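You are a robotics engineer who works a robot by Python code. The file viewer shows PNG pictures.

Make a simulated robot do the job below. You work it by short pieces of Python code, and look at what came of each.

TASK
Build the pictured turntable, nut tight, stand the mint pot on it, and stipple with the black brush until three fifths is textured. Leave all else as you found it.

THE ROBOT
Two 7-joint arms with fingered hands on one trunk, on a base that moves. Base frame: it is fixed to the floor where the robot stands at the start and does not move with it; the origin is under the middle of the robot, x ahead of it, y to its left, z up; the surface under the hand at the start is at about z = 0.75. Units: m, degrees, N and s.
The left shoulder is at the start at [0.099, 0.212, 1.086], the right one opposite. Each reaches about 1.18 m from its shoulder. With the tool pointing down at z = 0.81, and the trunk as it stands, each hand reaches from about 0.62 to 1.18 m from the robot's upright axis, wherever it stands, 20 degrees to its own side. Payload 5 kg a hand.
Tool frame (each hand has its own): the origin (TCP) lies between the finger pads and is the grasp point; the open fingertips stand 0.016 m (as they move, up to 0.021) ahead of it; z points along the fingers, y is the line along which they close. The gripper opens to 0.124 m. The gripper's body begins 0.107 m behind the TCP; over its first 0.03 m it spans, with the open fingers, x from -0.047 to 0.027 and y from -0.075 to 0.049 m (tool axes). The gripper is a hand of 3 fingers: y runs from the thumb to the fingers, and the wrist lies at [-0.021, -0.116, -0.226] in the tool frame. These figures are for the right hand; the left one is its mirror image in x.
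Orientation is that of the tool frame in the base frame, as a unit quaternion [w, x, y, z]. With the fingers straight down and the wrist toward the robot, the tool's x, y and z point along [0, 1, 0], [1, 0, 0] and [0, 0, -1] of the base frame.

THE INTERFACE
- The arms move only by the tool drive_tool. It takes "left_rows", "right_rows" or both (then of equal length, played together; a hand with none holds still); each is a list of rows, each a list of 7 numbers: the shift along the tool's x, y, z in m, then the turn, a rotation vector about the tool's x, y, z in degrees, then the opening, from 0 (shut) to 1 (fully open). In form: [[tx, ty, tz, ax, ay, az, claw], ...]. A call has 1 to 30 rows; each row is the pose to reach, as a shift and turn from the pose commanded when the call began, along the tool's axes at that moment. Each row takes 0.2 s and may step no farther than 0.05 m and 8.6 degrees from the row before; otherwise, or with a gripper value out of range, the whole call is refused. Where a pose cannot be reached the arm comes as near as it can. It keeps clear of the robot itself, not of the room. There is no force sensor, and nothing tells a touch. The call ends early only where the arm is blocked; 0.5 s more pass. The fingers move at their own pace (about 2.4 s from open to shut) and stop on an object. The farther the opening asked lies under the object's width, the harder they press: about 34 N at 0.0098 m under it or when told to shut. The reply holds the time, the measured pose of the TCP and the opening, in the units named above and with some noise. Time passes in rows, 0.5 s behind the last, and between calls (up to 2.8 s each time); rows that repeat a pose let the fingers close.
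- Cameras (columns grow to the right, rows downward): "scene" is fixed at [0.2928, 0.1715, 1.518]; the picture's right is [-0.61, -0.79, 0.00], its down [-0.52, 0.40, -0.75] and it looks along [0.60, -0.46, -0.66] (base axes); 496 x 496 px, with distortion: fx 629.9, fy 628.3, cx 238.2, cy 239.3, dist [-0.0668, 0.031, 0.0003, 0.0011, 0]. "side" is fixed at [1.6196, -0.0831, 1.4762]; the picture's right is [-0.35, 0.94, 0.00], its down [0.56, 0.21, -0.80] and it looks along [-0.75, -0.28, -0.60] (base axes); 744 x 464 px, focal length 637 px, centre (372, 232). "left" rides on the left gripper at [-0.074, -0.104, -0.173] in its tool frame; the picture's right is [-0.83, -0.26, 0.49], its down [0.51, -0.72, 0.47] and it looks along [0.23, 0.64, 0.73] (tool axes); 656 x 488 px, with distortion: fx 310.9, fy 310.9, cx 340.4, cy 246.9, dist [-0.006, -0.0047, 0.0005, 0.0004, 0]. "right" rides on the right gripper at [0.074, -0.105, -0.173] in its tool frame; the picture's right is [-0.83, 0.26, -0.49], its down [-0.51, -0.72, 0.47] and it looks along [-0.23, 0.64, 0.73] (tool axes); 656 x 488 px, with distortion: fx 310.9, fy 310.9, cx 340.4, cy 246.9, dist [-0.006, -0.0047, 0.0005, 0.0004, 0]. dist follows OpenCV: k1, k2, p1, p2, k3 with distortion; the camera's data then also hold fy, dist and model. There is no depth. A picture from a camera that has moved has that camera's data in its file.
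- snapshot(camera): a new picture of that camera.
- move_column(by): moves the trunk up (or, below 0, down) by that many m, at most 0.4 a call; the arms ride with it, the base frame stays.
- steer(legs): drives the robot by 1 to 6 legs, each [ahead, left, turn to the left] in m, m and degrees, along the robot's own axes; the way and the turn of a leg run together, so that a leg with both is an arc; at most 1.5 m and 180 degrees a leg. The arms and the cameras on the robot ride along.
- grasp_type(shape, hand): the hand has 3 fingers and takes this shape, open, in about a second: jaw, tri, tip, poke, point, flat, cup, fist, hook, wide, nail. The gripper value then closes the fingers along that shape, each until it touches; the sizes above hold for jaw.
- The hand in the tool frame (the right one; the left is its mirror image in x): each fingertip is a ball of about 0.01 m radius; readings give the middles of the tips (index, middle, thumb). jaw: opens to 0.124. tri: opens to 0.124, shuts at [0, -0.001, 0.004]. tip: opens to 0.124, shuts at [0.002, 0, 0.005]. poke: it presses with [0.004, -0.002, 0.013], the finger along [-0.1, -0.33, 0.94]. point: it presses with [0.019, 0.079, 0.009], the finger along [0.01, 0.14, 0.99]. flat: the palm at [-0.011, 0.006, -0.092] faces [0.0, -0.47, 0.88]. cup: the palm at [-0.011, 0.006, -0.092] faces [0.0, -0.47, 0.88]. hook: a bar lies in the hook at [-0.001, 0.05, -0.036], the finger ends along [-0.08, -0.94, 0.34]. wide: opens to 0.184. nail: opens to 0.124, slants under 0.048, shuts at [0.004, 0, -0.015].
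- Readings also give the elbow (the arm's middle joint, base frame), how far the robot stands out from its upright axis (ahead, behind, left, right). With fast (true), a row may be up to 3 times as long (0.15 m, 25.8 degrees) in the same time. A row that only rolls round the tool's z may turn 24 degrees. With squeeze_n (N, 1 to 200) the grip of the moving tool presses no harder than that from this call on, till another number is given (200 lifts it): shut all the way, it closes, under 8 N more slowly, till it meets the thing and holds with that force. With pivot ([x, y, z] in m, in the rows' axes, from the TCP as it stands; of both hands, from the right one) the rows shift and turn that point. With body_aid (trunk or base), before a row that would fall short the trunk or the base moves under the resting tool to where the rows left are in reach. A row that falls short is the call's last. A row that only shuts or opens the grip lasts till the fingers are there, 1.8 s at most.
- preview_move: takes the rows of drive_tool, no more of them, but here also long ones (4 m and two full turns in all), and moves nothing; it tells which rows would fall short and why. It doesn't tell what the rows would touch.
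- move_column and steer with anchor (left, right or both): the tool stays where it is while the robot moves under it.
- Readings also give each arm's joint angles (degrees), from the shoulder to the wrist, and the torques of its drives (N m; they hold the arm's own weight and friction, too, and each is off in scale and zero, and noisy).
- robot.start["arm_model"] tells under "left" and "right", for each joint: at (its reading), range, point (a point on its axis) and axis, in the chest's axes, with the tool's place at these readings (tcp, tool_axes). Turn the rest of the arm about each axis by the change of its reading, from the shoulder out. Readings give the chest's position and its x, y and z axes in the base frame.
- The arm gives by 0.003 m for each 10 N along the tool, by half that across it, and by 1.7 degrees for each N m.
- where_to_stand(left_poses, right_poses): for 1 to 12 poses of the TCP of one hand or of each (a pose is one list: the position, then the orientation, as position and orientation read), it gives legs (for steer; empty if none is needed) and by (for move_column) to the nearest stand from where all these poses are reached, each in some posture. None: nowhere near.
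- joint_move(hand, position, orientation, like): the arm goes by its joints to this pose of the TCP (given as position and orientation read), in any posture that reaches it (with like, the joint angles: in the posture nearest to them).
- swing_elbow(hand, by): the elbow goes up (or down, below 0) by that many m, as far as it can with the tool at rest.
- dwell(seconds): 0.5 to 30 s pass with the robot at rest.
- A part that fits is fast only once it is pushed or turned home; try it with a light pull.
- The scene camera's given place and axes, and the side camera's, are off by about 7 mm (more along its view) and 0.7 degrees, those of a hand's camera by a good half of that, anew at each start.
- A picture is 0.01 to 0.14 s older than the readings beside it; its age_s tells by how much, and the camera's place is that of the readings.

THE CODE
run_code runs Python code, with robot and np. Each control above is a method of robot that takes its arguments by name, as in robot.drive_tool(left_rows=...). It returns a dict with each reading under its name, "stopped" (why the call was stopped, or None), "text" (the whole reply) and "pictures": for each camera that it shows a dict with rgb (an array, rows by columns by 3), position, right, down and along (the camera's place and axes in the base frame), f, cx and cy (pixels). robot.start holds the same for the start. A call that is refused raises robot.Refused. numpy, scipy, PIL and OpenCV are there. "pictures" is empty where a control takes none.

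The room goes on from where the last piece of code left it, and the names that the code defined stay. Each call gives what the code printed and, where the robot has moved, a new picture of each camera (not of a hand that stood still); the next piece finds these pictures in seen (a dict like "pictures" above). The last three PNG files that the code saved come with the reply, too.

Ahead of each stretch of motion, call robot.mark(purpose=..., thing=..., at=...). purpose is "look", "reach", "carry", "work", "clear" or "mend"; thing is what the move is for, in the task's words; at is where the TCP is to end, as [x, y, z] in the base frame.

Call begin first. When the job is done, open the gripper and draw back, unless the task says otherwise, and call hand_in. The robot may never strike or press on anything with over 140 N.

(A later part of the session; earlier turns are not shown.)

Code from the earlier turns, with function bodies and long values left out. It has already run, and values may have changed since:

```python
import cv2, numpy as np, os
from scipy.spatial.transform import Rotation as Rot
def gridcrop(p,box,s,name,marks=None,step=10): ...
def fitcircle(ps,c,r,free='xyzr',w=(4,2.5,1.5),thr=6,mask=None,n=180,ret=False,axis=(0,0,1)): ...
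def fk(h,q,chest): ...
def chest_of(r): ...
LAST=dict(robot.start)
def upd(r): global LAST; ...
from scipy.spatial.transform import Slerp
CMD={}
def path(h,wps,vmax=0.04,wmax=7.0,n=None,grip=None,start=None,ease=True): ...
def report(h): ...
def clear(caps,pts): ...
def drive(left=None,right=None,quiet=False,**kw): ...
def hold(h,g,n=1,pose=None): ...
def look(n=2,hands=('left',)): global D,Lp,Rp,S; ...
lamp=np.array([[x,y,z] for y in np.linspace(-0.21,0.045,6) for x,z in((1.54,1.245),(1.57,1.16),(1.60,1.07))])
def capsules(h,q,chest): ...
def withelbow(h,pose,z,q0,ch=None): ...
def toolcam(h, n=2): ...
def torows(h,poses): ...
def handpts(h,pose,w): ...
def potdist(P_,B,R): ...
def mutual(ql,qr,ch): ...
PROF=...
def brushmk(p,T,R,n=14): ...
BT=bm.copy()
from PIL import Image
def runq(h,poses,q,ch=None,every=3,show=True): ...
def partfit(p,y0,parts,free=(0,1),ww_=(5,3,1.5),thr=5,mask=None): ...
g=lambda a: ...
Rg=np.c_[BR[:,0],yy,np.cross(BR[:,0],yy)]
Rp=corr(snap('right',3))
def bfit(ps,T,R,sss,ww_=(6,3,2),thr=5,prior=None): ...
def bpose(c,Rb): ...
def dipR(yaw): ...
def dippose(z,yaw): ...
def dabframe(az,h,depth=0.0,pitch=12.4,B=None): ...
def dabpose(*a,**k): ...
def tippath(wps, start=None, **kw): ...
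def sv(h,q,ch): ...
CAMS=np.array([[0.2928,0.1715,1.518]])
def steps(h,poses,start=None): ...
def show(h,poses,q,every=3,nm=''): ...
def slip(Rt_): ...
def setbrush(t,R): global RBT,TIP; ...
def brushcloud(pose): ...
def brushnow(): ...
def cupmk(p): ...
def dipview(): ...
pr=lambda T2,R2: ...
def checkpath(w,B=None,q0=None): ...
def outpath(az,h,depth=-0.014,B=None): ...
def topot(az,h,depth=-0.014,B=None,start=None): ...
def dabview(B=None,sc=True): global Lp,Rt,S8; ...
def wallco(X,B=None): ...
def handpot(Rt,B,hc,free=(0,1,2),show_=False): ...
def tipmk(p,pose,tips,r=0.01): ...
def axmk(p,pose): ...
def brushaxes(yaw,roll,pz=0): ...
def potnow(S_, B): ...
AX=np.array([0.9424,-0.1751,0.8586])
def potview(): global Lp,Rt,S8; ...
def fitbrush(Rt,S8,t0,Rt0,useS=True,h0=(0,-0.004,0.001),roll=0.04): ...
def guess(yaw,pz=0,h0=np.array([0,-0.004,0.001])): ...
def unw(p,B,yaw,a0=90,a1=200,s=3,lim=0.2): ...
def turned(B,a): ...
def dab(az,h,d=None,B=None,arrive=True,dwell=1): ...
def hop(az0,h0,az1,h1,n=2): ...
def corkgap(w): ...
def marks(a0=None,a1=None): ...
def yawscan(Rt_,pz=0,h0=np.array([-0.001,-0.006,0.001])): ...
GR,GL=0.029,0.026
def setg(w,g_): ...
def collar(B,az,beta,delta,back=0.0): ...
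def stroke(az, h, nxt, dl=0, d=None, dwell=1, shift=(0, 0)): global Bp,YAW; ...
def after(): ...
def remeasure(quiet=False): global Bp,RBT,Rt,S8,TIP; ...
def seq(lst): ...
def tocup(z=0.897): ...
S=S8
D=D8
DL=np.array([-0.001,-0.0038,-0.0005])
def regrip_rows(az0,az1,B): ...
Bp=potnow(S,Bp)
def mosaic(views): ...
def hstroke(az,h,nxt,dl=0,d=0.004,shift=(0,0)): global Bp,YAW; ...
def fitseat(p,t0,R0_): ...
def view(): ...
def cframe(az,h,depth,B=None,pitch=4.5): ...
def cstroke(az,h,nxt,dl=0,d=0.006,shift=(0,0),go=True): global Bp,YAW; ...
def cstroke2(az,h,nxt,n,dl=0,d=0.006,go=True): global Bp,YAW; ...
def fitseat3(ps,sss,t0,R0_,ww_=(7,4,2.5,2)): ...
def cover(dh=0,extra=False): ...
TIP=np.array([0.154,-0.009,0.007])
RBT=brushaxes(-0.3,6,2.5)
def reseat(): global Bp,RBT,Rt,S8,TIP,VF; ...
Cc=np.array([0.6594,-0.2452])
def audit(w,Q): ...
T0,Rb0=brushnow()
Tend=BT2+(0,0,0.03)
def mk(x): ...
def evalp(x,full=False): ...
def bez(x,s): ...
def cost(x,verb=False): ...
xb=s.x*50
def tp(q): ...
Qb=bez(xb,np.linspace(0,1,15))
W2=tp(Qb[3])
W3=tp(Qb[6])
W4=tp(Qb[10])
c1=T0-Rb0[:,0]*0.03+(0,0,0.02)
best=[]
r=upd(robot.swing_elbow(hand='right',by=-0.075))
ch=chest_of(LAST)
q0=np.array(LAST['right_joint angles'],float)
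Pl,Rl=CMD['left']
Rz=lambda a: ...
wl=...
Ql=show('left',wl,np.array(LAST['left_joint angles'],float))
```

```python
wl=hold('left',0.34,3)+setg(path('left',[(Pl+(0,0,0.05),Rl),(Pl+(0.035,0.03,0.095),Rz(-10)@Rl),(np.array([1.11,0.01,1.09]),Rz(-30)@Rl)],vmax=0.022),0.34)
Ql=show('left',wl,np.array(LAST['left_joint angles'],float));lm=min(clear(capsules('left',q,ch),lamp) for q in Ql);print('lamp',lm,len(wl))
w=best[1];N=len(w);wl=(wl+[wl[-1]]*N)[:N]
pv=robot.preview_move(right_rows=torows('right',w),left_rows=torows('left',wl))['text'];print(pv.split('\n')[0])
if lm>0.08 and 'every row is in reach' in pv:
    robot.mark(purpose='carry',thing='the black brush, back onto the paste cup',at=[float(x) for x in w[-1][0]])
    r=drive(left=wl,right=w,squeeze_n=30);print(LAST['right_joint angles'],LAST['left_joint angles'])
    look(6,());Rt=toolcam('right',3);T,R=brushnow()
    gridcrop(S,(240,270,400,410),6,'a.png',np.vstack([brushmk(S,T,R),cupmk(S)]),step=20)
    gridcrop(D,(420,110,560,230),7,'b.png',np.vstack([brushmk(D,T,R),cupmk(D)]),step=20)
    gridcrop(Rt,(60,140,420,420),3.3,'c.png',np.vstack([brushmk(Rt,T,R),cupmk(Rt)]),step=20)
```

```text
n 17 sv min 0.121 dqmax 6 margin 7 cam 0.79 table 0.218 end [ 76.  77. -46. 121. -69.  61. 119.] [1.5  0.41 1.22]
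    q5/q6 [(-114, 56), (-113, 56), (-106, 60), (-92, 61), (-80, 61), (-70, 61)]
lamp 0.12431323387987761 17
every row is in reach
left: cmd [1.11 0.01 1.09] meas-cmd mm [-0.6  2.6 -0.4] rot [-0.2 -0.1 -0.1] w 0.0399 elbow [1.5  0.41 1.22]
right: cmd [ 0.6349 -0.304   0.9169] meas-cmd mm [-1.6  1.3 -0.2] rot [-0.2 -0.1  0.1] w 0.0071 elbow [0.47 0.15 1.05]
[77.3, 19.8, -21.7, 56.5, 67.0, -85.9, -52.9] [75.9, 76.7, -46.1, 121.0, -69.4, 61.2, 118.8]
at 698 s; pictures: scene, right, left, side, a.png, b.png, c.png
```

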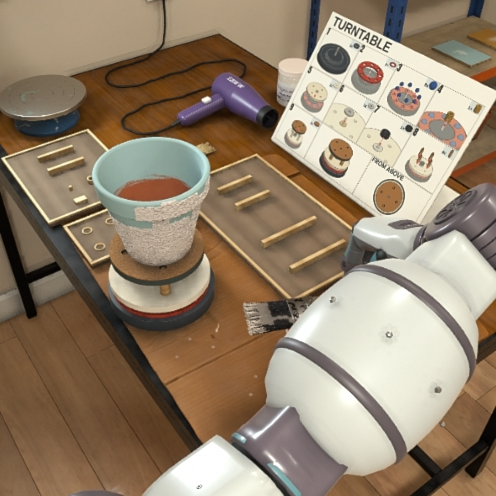

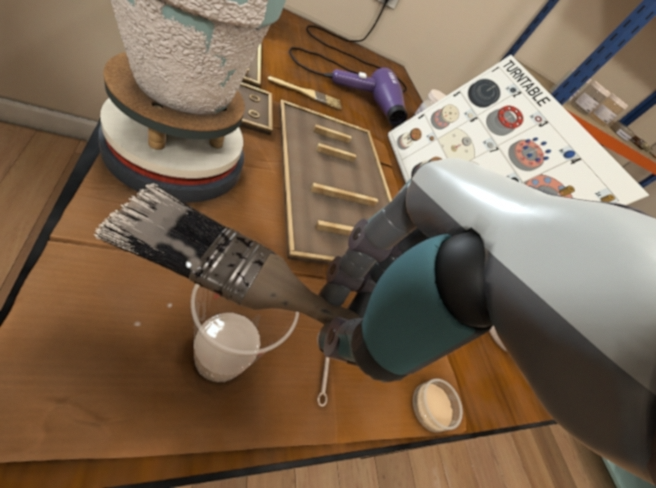

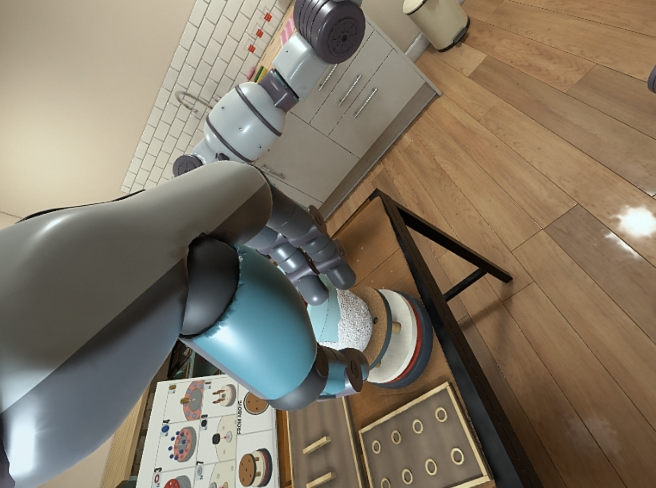

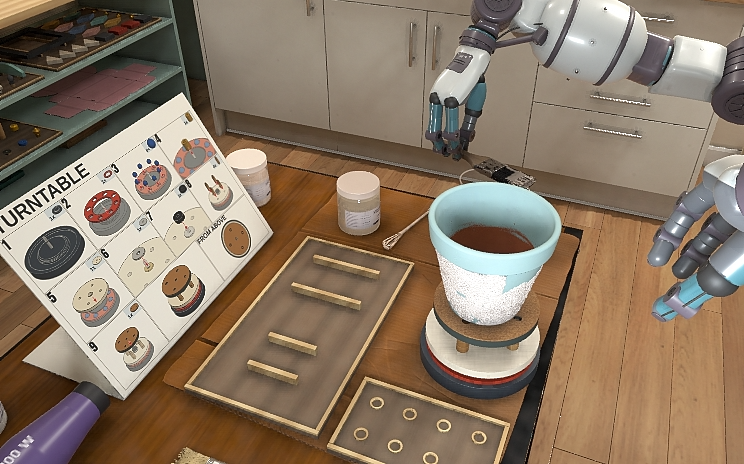

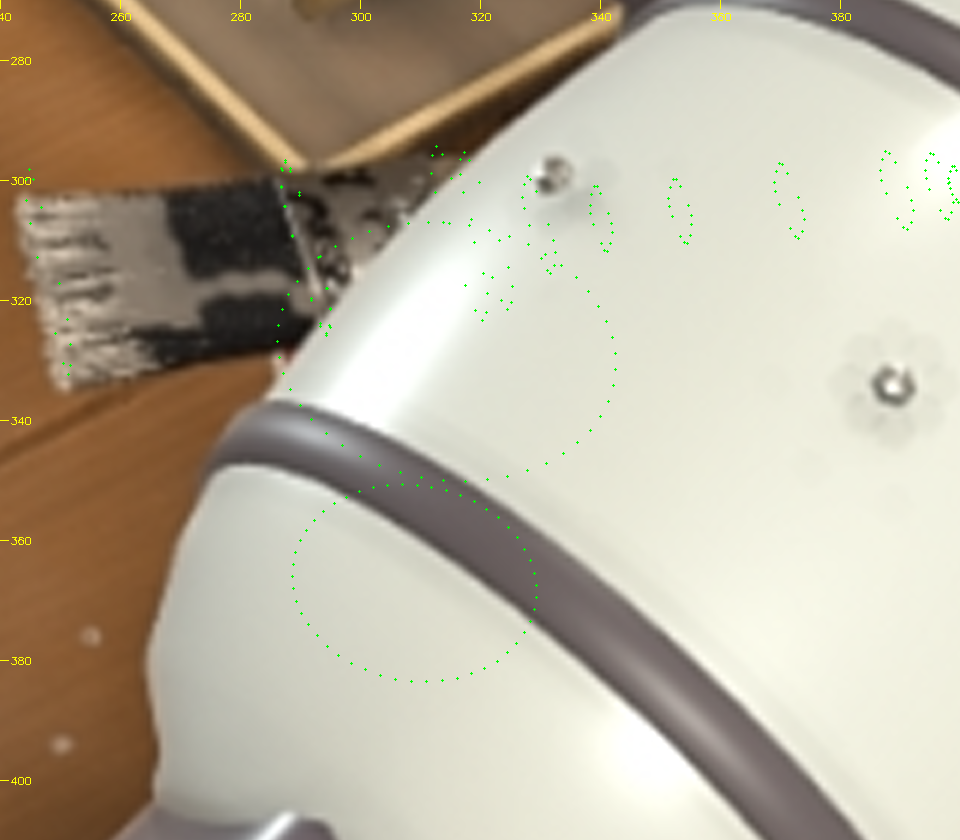

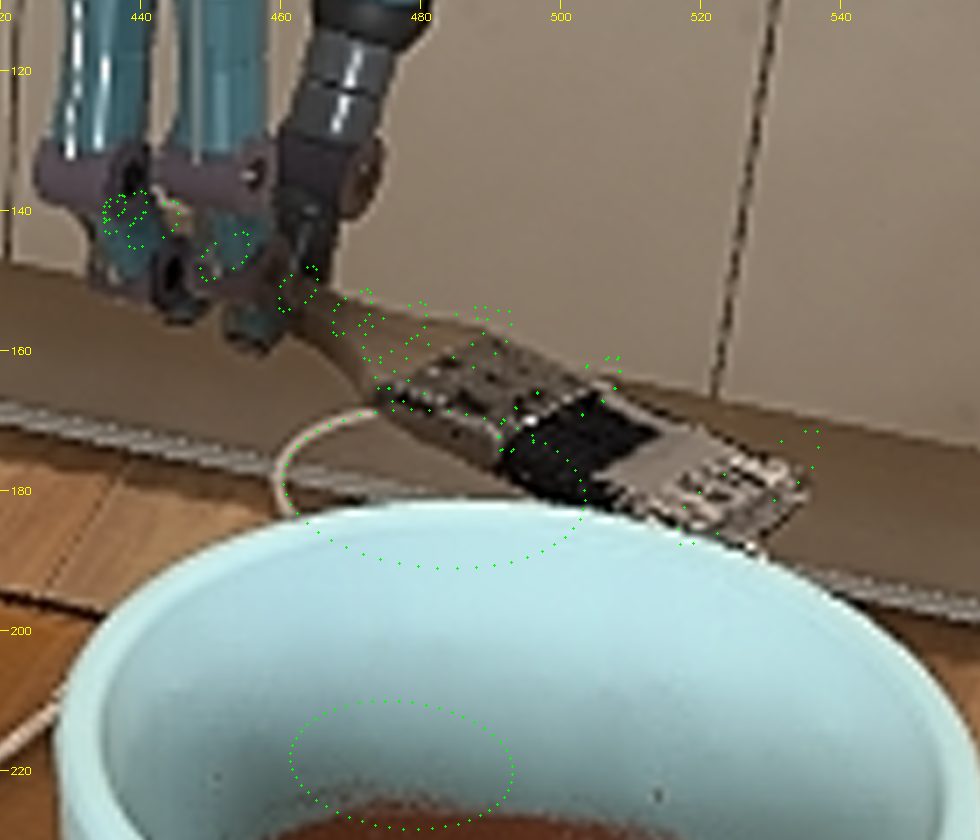

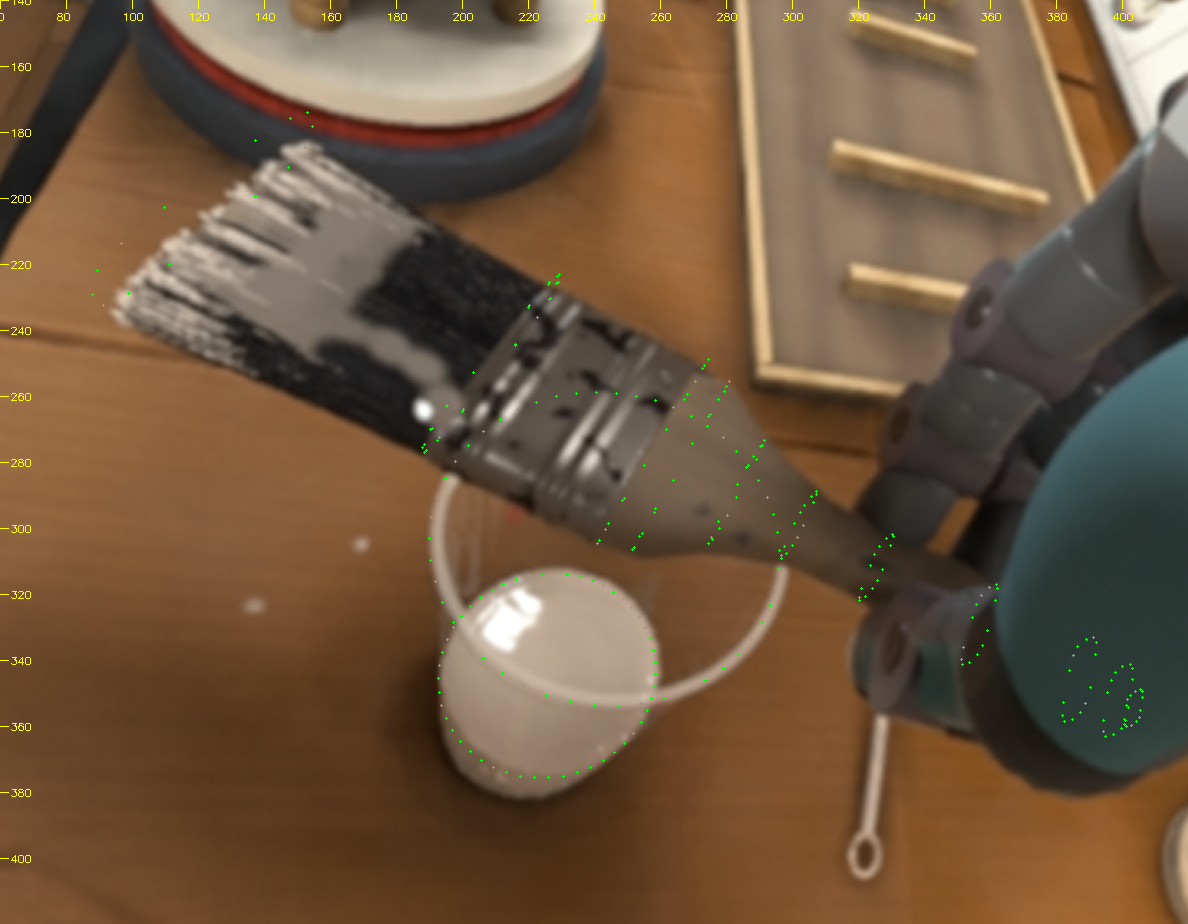

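```python
P1,R1=CMD['right'];ch=chest_of(LAST)
T,R=brushnow();T=T-R[:,0]*0.0035+(0,0,-0.004)
for ps,sss in[([Rt,D,S],[np.linspace(0.012,0.135,60),np.linspace(0.045,0.135,40),np.linspace(0.008,0.052,20)]),([Rt,D],[np.linspace(0.012,0.135,60),np.linspace(0.045,0.135,40)])]:
    Tf,Rf,info=bfit(ps,T,R,sss,ww_=(5,3,2));print(Tf.round(4),Rf.round(3),info,'in tool',((Tf-P1)@R1*1000).round(1),(((Tf-Rf[:,0]*0.151)-P1)@R1*1000).round(1))
    for s_ in(0.058,0.09,0.128): c=Tf-Rf[:,0]*s_;print('   s',s_,c.round(4),'under',round(c[2]-np.interp(s_,PROF[:,0]+np.arange(len(PROF))*1e-7,PROF[:,2]),4))
Tf,Rf,info=bfit([Rt,D,S],T,R,[np.linspace(0.012,0.135,60),np.linspace(0.045,0.135,40),np.linspace(0.008,0.052,20)],ww_=(5,3,2))
print('orig',[(s_,(BT-Rg[:,0]*s_).round(4)) for s_ in(0.058,0.09,0.128)])
gridcrop(S,(230,280,330,350),9,'a.png',np.vstack([brushmk(S,Tf,Rf)]),step=20)
gridcrop(D,(420,120,550,200),9,'b.png',np.vstack([brushmk(D,Tf,Rf),cupmk(D)]),step=20)
gridcrop(Rt,(60,160,380,380),3.6,'c.png',np.vstack([brushmk(Rt,Tf,Rf),cupmk(Rt)]),step=20)
print(np.array(LAST['right_fingertips'])@R1.T+P1)
```

```text
[ 0.7045 -0.171   0.9054] [[ 0.491  0.867 -0.082]
 [ 0.87  -0.493 -0.005]
 [-0.045 -0.068 -0.997]] (216, np.float64(0.45)) in tool [148.2   4.1  26.2] [-1.  -5.1  4.3]
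   s 0.058 [ 0.676  -0.2215  0.908 ] under 0.901
   s 0.09 [ 0.6603 -0.2493  0.9094] under 0.9024
   s 0.128 [ 0.6417 -0.2824  0.9111] under 0.9061
[ 0.7045 -0.1709  0.9052] [[ 0.491  0.868 -0.074]
 [ 0.87  -0.493 -0.012]
 [-0.046 -0.058 -0.997]] (176, np.float64(0.49)) in tool [148.3   4.1  26.3] [-0.8 -5.1  4.2]
   s 0.058 [ 0.6761 -0.2214  0.9079] under 0.9009
   s 0.09 [ 0.6604 -0.2493  0.9094] under 0.9024
   s 0.128 [ 0.6417 -0.2823  0.9112] under 0.9062
orig [(0.058, array([ 0.6703, -0.207 ,  0.8873])), (0.09, array([ 0.6554, -0.2354,  0.886 ])), (0.128, array([ 0.6378, -0.269 ,  0.8844]))]
[[ 0.6502 -0.297   0.9136]
 [ 0.6408 -0.3188  0.9127]
 [ 0.6209 -0.2957  0.9114]]
at 698 s; pictures: a.png, b.png, c.png
```

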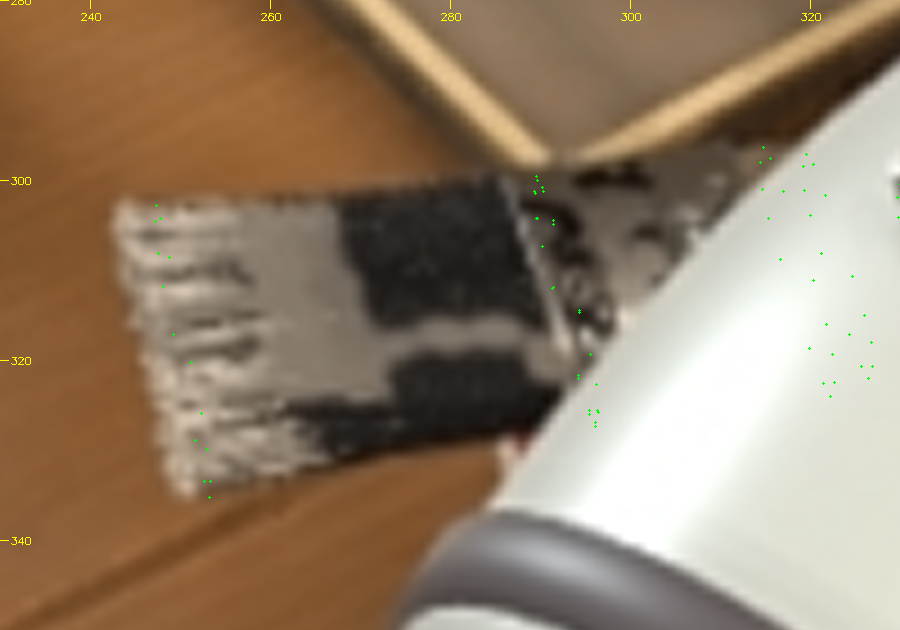

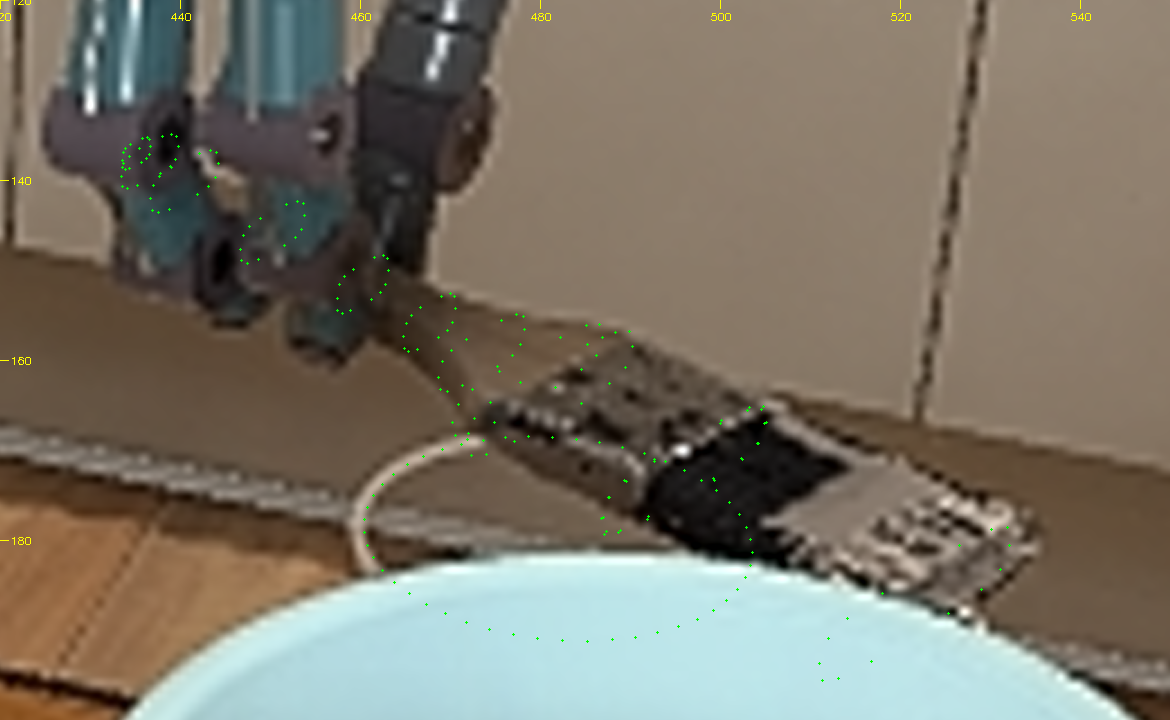

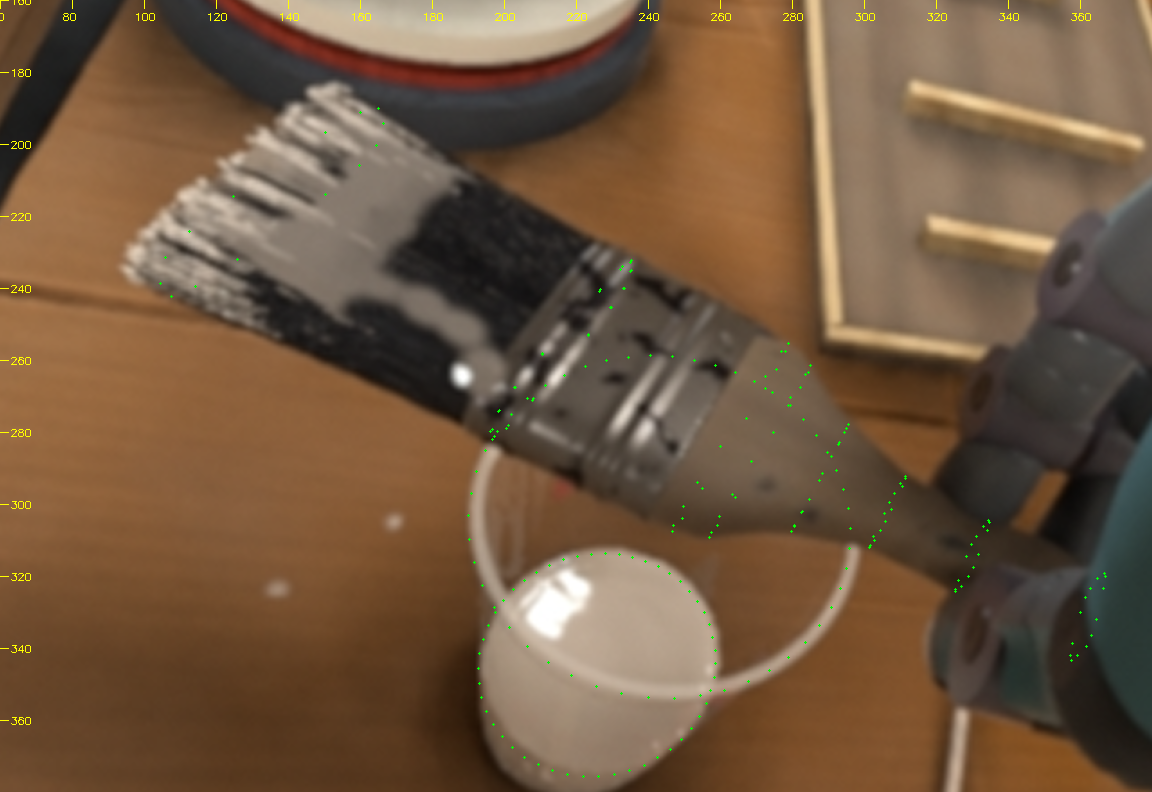

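```python
Tin,Rin=(Tf-P1)@R1,R1.T@Rf           # seat in the hand, by the fit
def restpose(lift,pitch=1.4):
    a=np.arctan2(Rg[1,0],Rg[0,0]);p=np.radians(pitch);x=np.array([np.cos(a)*np.cos(p),np.sin(a)*np.cos(p),np.sin(p)]);y=np.array([np.sin(a),-np.cos(a),0]);Rb=np.c_[x,y,np.cross(x,y)]
    Rb=Rb@Rot.from_euler('x',0.8,degrees=True).as_matrix()
    c=np.r_[Cc,0]-x*(0.128-0.0905);c[2]=0.8846+lift;Tt=c+x*0.128;R=Rb@Rin.T;return Tt-R@Tin,R,Tt,Rb
Pe,Re,Te,Rbe=restpose(0.003);print(Pe,Te,Rbe.round(3),np.degrees(Rot.from_matrix(Re@R1.T).as_rotvec()).round(1))
w=setg(path('right',[(Pe+(0,0,0.008),Re),(Pe,Re)],n=5),GR);Q=show('right',w,np.array(LAST['right_joint angles'],float))
F=np.array(LAST['right_fingertips'])@restpose(0)[1].T+restpose(0)[0];print('finger-rim gap',np.hypot(np.hypot(*(F[:,:2]-Cc).T)-0.0375,F[:,2]-0.8774)-0.010)
robot.mark(purpose='carry',thing='the black brush, back onto the paste cup',at=[float(x) for x in restpose(0)[0]])
r=drive(right=w,squeeze_n=30)
def restview():
    global Rt,Tf,Rf
    look(6,());Rt=toolcam('right',3);P1,R1=CMD['right']
    Tf,Rf,info=bfit([Rt,D,S],P1+R1@Tin,R1@Rin,[np.linspace(0.012,0.135,60),np.linspace(0.095,0.135,16),np.linspace(0.008,0.045,20)],ww_=(4,3,2));print(info,'in tool',((Tf-P1)@R1*1000).round(1),Rf[2].round(3),[(s_,(Tf-Rf[:,0]*s_).round(4)) for s_ in(0.058,0.128)])
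    gridcrop(S,(230,290,330,400),8,'a.png',np.vstack([brushmk(S,Tf,Rf),cupmk(S)]),step=20)
    gridcrop(D,(420,125,550,205),9,'b.png',np.vstack([cupmk(D)]),step=20)
    gridcrop(Rt,(60,160,380,400),3.6,'c.png',np.vstack([brushmk(Rt,Tf,Rf),cupmk(Rt)]),step=20)
restview()
```

```text
[ 0.6355 -0.3004  0.892 ] [ 0.7014 -0.1651  0.8907] [[ 0.464  0.886 -0.001]
 [ 0.885 -0.464  0.028]
 [ 0.024 -0.014 -1.   ]] [ 2.  -4.6  1.8]
 n 5 sv min 0.101 dqmax 2 margin 28 cam 0.39 table 0.115 end [ 77.  19. -20.  51.  70. -86. -58.] [0.48 0.15 1.04]
    q5/q6 [(67, -85), (70, -86)]
finger-rim gap [0.0047 0.025  0.0134]
right: cmd [ 0.6355 -0.3004  0.892 ] meas-cmd mm [-1.   0.5  0.2] rot [-0.1 -0.2  0.1] w 0.0076 elbow [0.48 0.14 1.04]
(167, np.float64(0.46)) in tool [148.    1.9  25.4] [ 0.04  -0.004 -0.999] [(0.058, array([ 0.6735, -0.2163,  0.8889])), (0.128, array([ 0.6423, -0.2789,  0.886 ]))]
at 700 s; pictures: scene, right, side, a.png, b.png, c.png
```

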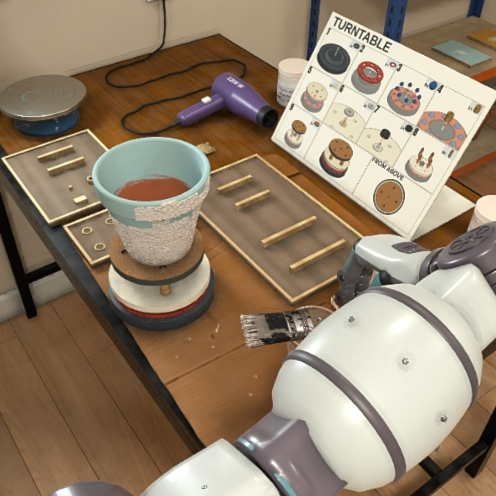

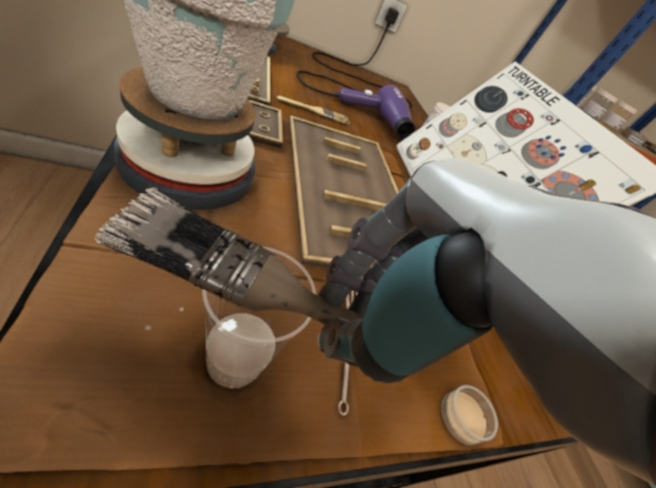

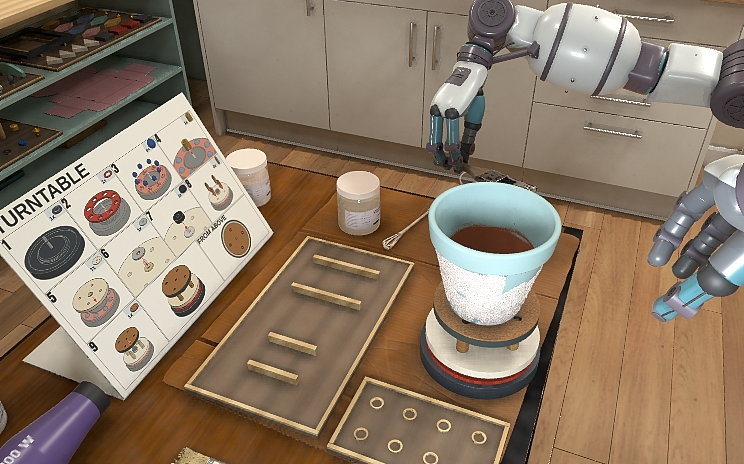

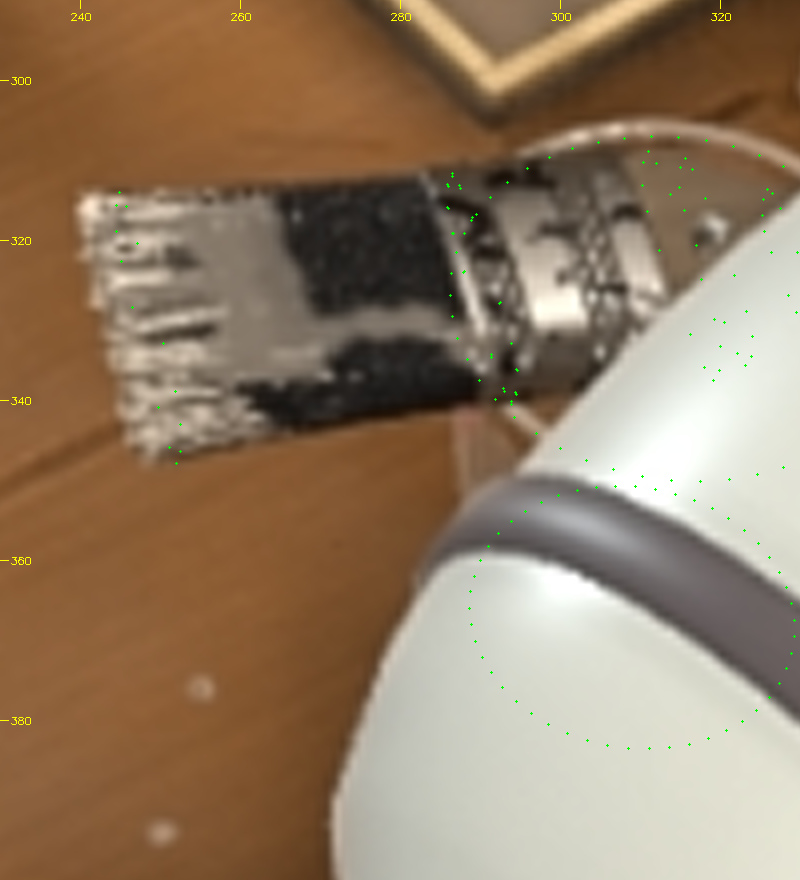

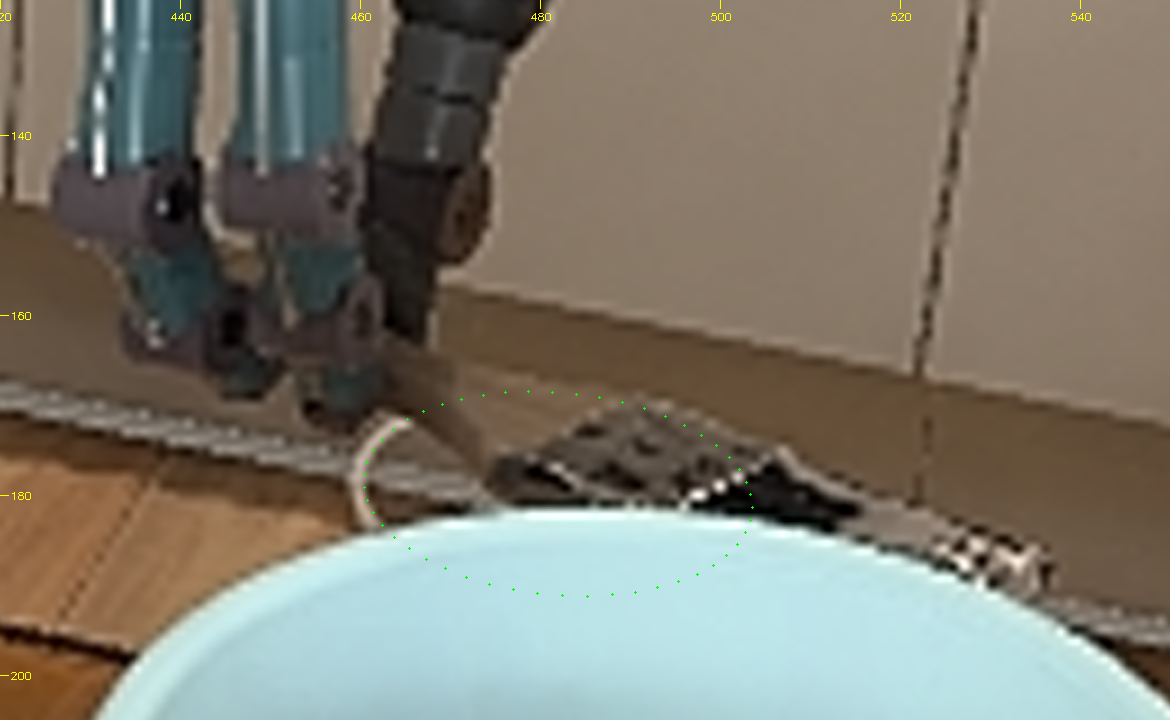

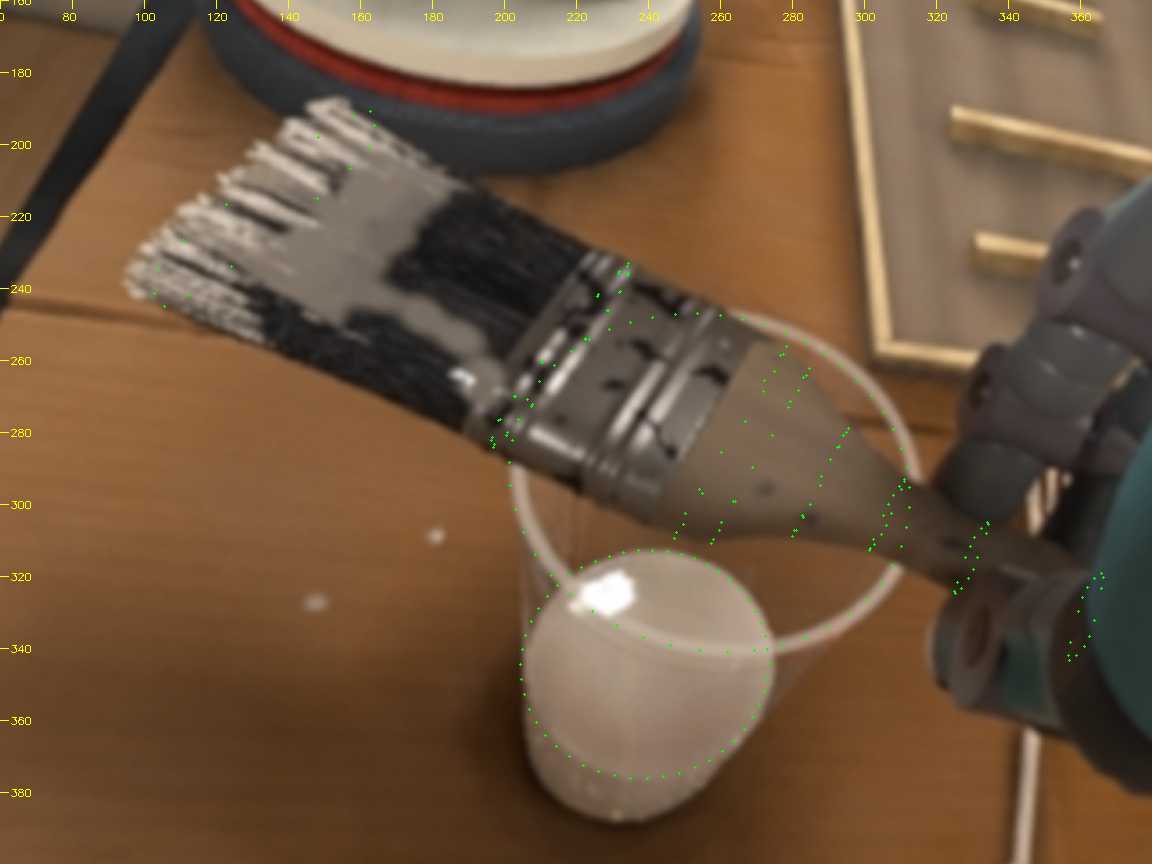

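```python
P1,R1=CMD['right'];Pd=P1+(0,0,-0.0015)
robot.mark(purpose='clear',thing='the black brush, on the paste cup',at=[float(x) for x in Pd])
r=drive(right=[(Pd,R1,GR),(Pd,R1,0.12),(Pd,R1,0.36)],squeeze_n=30)
restview();print(LAST['right_fingertips'])
```

```text
right: cmd [ 0.6355 -0.3004  0.8905] meas-cmd mm [-0.4  1.8 -0.8] rot [ 0.  -0.3  0. ] w 0.0438 elbow [0.48 0.14 1.04]
(169, np.float64(0.46)) in tool [148.2   1.   24.5] [ 0.05  -0.069 -0.996] [(0.058, array([ 0.6729, -0.216 ,  0.8876])), (0.128, array([ 0.6423, -0.2789,  0.8841]))]
[[0.0122, 0.0323, 0.0053], [-0.0124, 0.032, 0.0037], [0.0, -0.0338, 0.0039]]
at 702 s; pictures: scene, right, side, a.png, b.png, c.png
```

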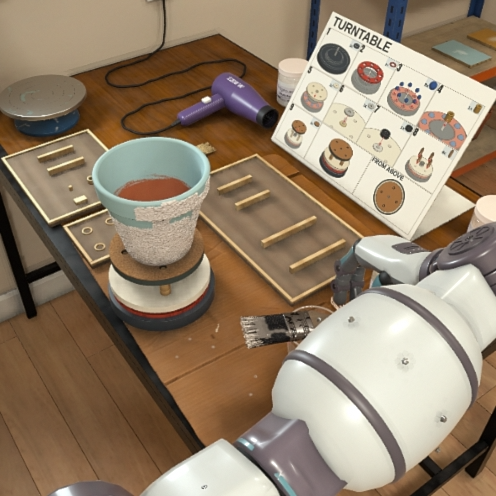

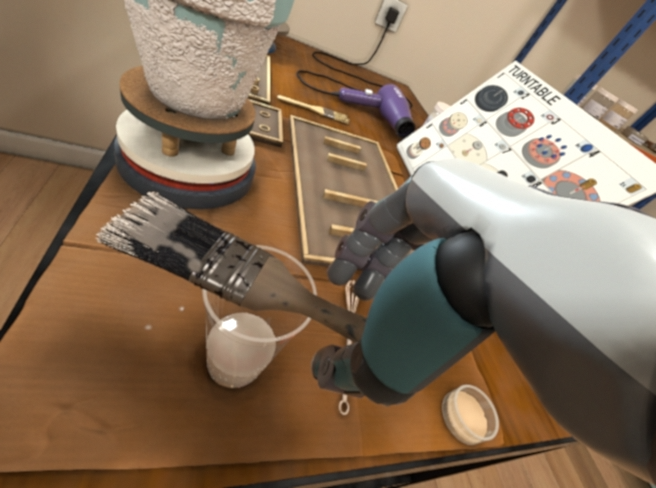

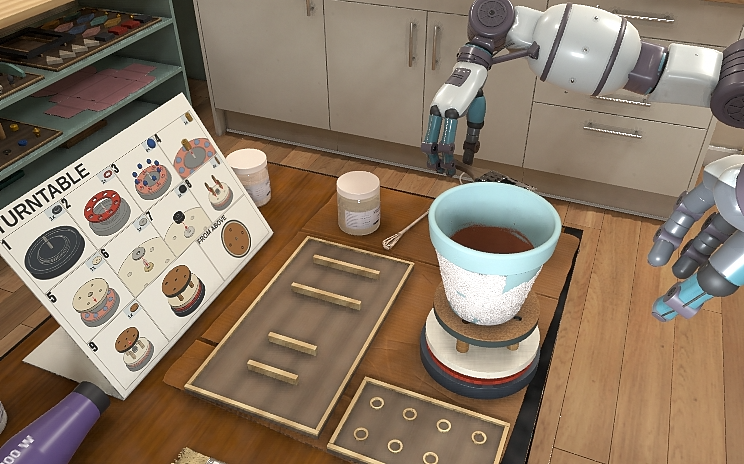

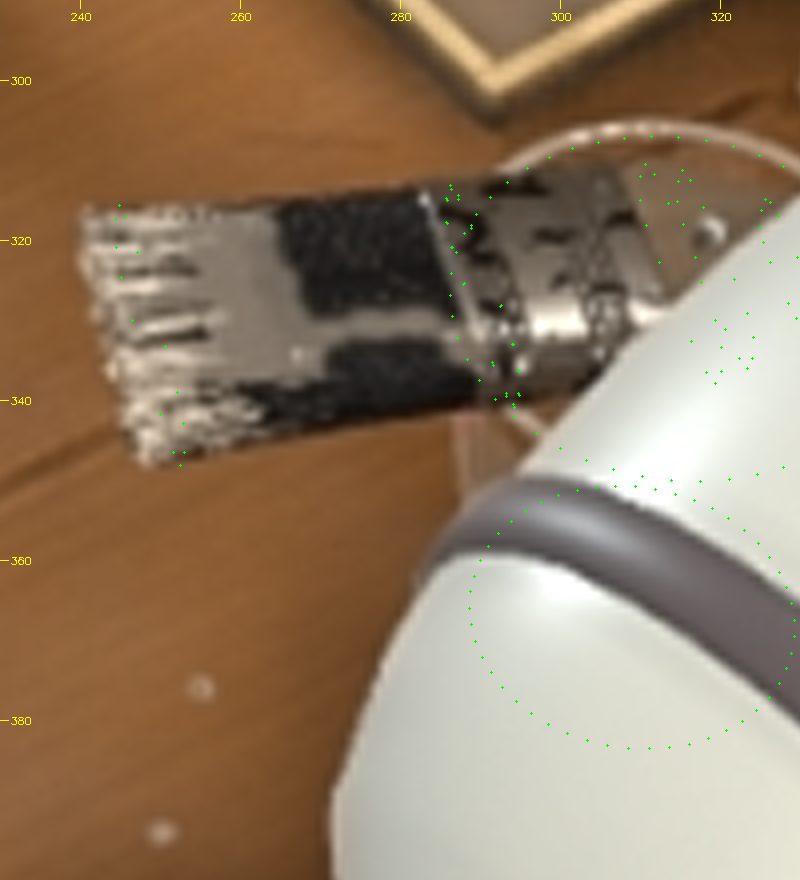

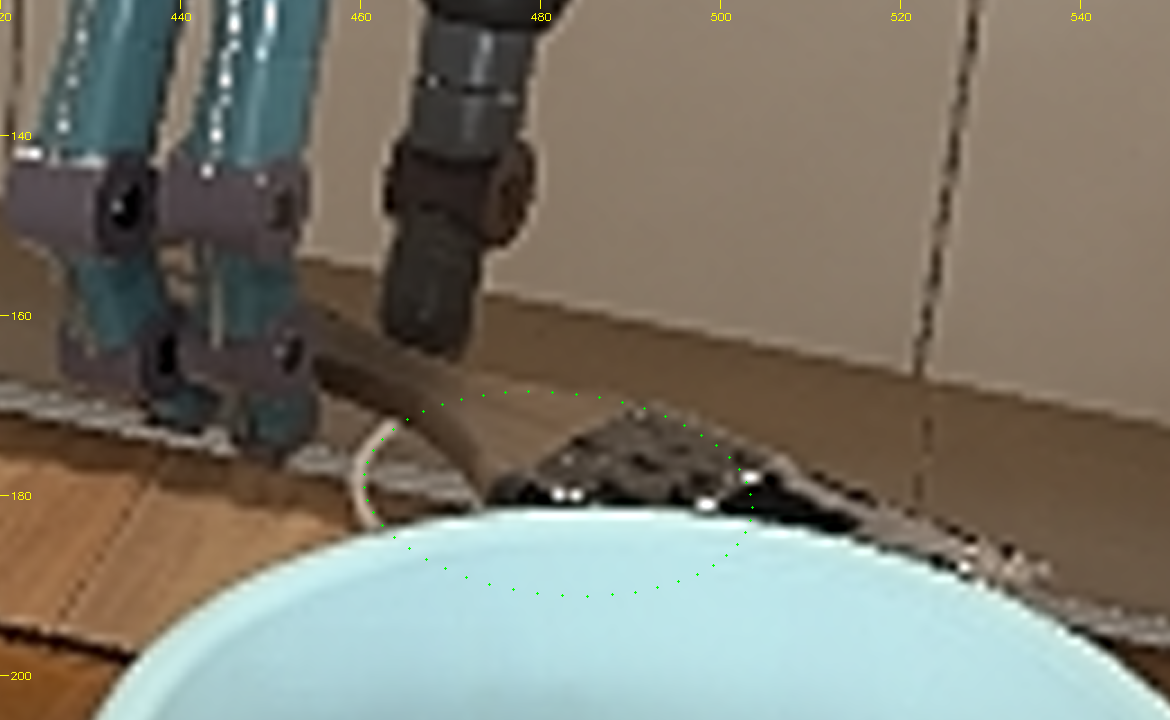

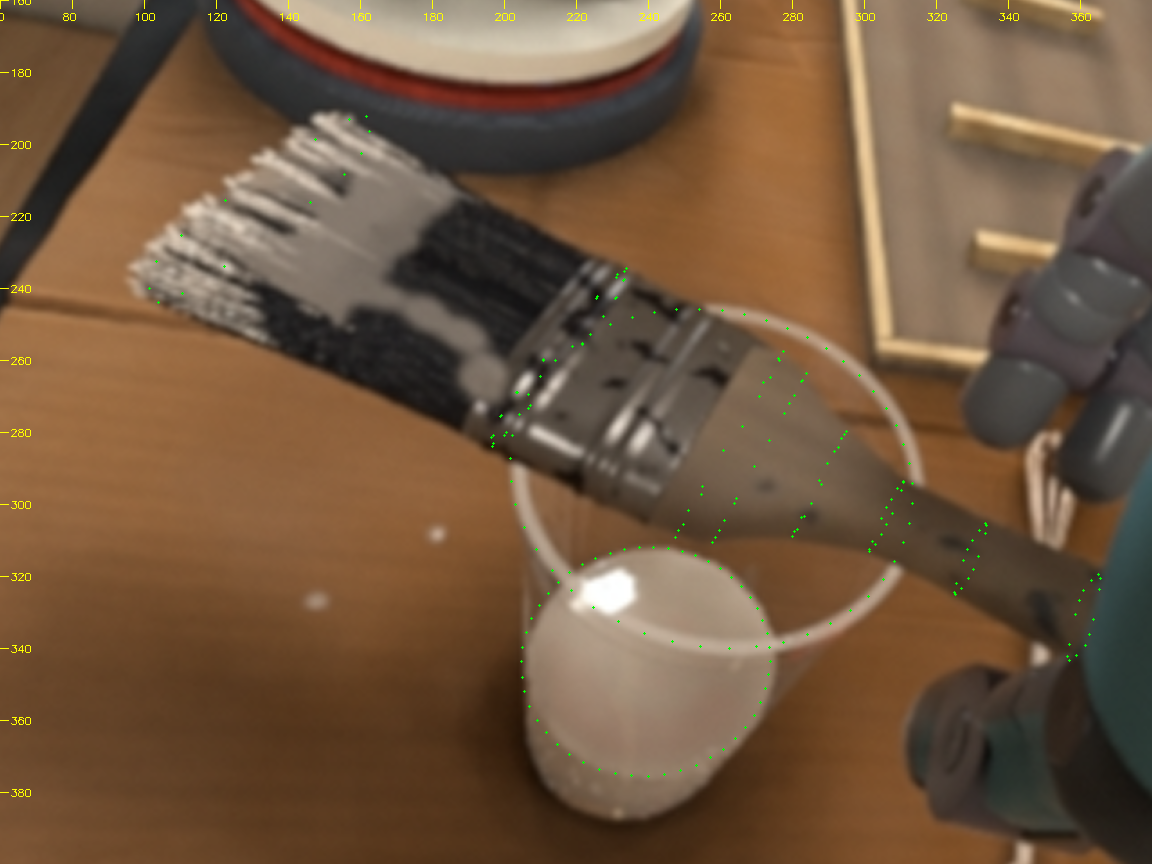

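```python
P1,R1=CMD['right'];ch=chest_of(LAST);q0=np.array(LAST['right_joint angles'],float);ql=np.array(LAST['left_joint angles'],float)
Rn=Rot.from_euler('x',-30,degrees=True).as_matrix()@Rz(-25)@R1
w=path('right',[(P1+(0,0,0.05),R1),(P1+(-0.025,0.05,0.10),Slerp([0,1],Rot.from_matrix([R1,Rn]))(0.25).as_matrix()),(np.array([0.55,-0.03,0.98]),Rn)],vmax=0.03)
w=[(p,R,0.36 if i<3 else 0.8) for i,(p,R,_) in enumerate(w)]
Q=show('right',w,q0);bc=np.vstack([Tf-Rf[:,0]*s_ for s_ in np.linspace(0,0.2,21)])
print([round(clear(capsules('right',q,ch),bc),3) for q in Q],'mutual',min(mutual(ql,q,ch) for q in Q))
pv=robot.preview_move(right_rows=torows('right',w))['text'];print(pv.split('\n')[0])
ok='every row is in reach' in pv and min(sv('right',q,ch) for q in Q)>0.07 and min(clear(capsules('right',q,ch),CAMS) for q in Q)>0.15
if ok:
    robot.mark(purpose='clear',thing='the black brush',at=[float(x) for x in w[-1][0]])
    r=drive(right=w)
    wl=hold('left',0.8,1)
```

```text
n 14 sv min 0.103 dqmax 9 margin 18 cam 0.35 table 0.125 end [ 23.  31.  12. 126.  65. -64. -34.] [0.36 0.5  0.88]
    q5/q6 [(70, -86), (71, -87), (70, -81), (68, -72), (65, -64)]
[np.float64(0.017), np.float64(0.035), np.float64(0.06), np.float64(0.081), np.float64(0.093), np.float64(0.096), np.float64(0.102), np.float64(0.111), np.float64(0.121), np.float64(0.133), np.float64(0.145), np.float64(0.159), np.float64(0.174), np.float64(0.18)] mutual 0.27340030484789013
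every row is in reach
right: cmd [ 0.55 -0.03  0.98] meas-cmd mm [-1.9  0.   0.2] rot [-0.2 -0.  -0.3] w 0.1007 elbow [0.37 0.5  0.87]
at 705 s; pictures: scene, right, side
```

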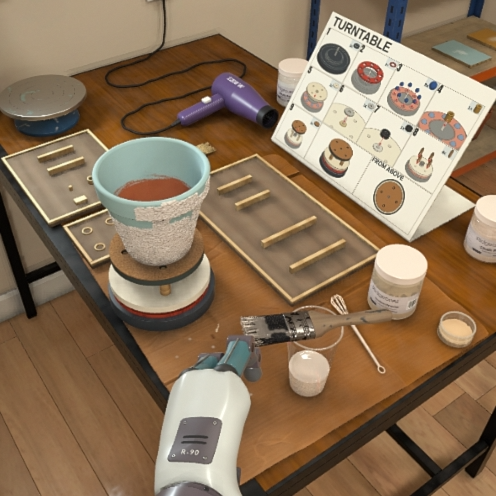

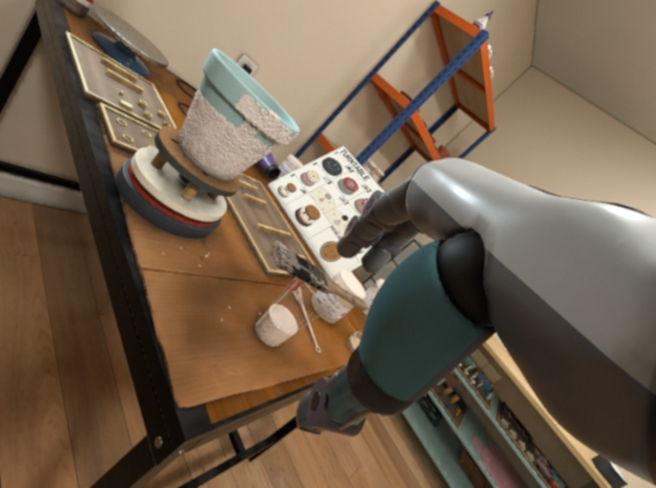

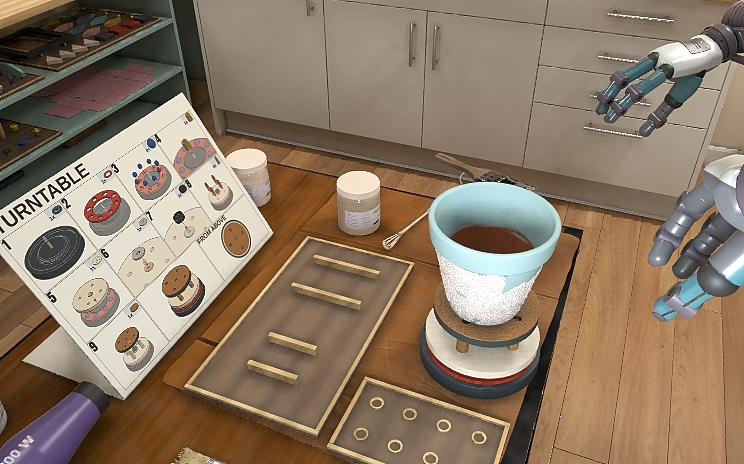

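```python
look(8,('left','right'))
s0=robot.start['pictures']
Image.fromarray(np.hstack([cv2.resize(x,None,fx=1.6,fy=1.6,interpolation=cv2.INTER_CUBIC) for x in(s0['scene']['rgb'],S['rgb'])])).save('a.png')
Image.fromarray(np.vstack([cv2.resize(x,None,fx=1.5,fy=1.5,interpolation=cv2.INTER_CUBIC) for x in(s0['side']['rgb'],D['rgb'])])).save('b.png')
Image.fromarray(np.hstack([cv2.resize(x,(w_,900),interpolation=cv2.INTER_CUBIC) for x,w_ in((Rp['rgb'][30:340,100:330],668),(D['rgb'][170:410,405:575],638))])).save('c.png')
print('pot',partfit(S,np.r_[Bp,0,0],(0,1,2,3,4),ww_=(4,2.5,1.5))[0].round(4),'cork',fitcircle([S],AX,0.074,'xy')[0].round(4))
```

```text
pot [ 0.9417 -0.1752  0.862   0.      0.    ] cork [ 0.9421 -0.1712  0.8586  0.074 ]
at 705 s; pictures: a.png, b.png, c.png
```

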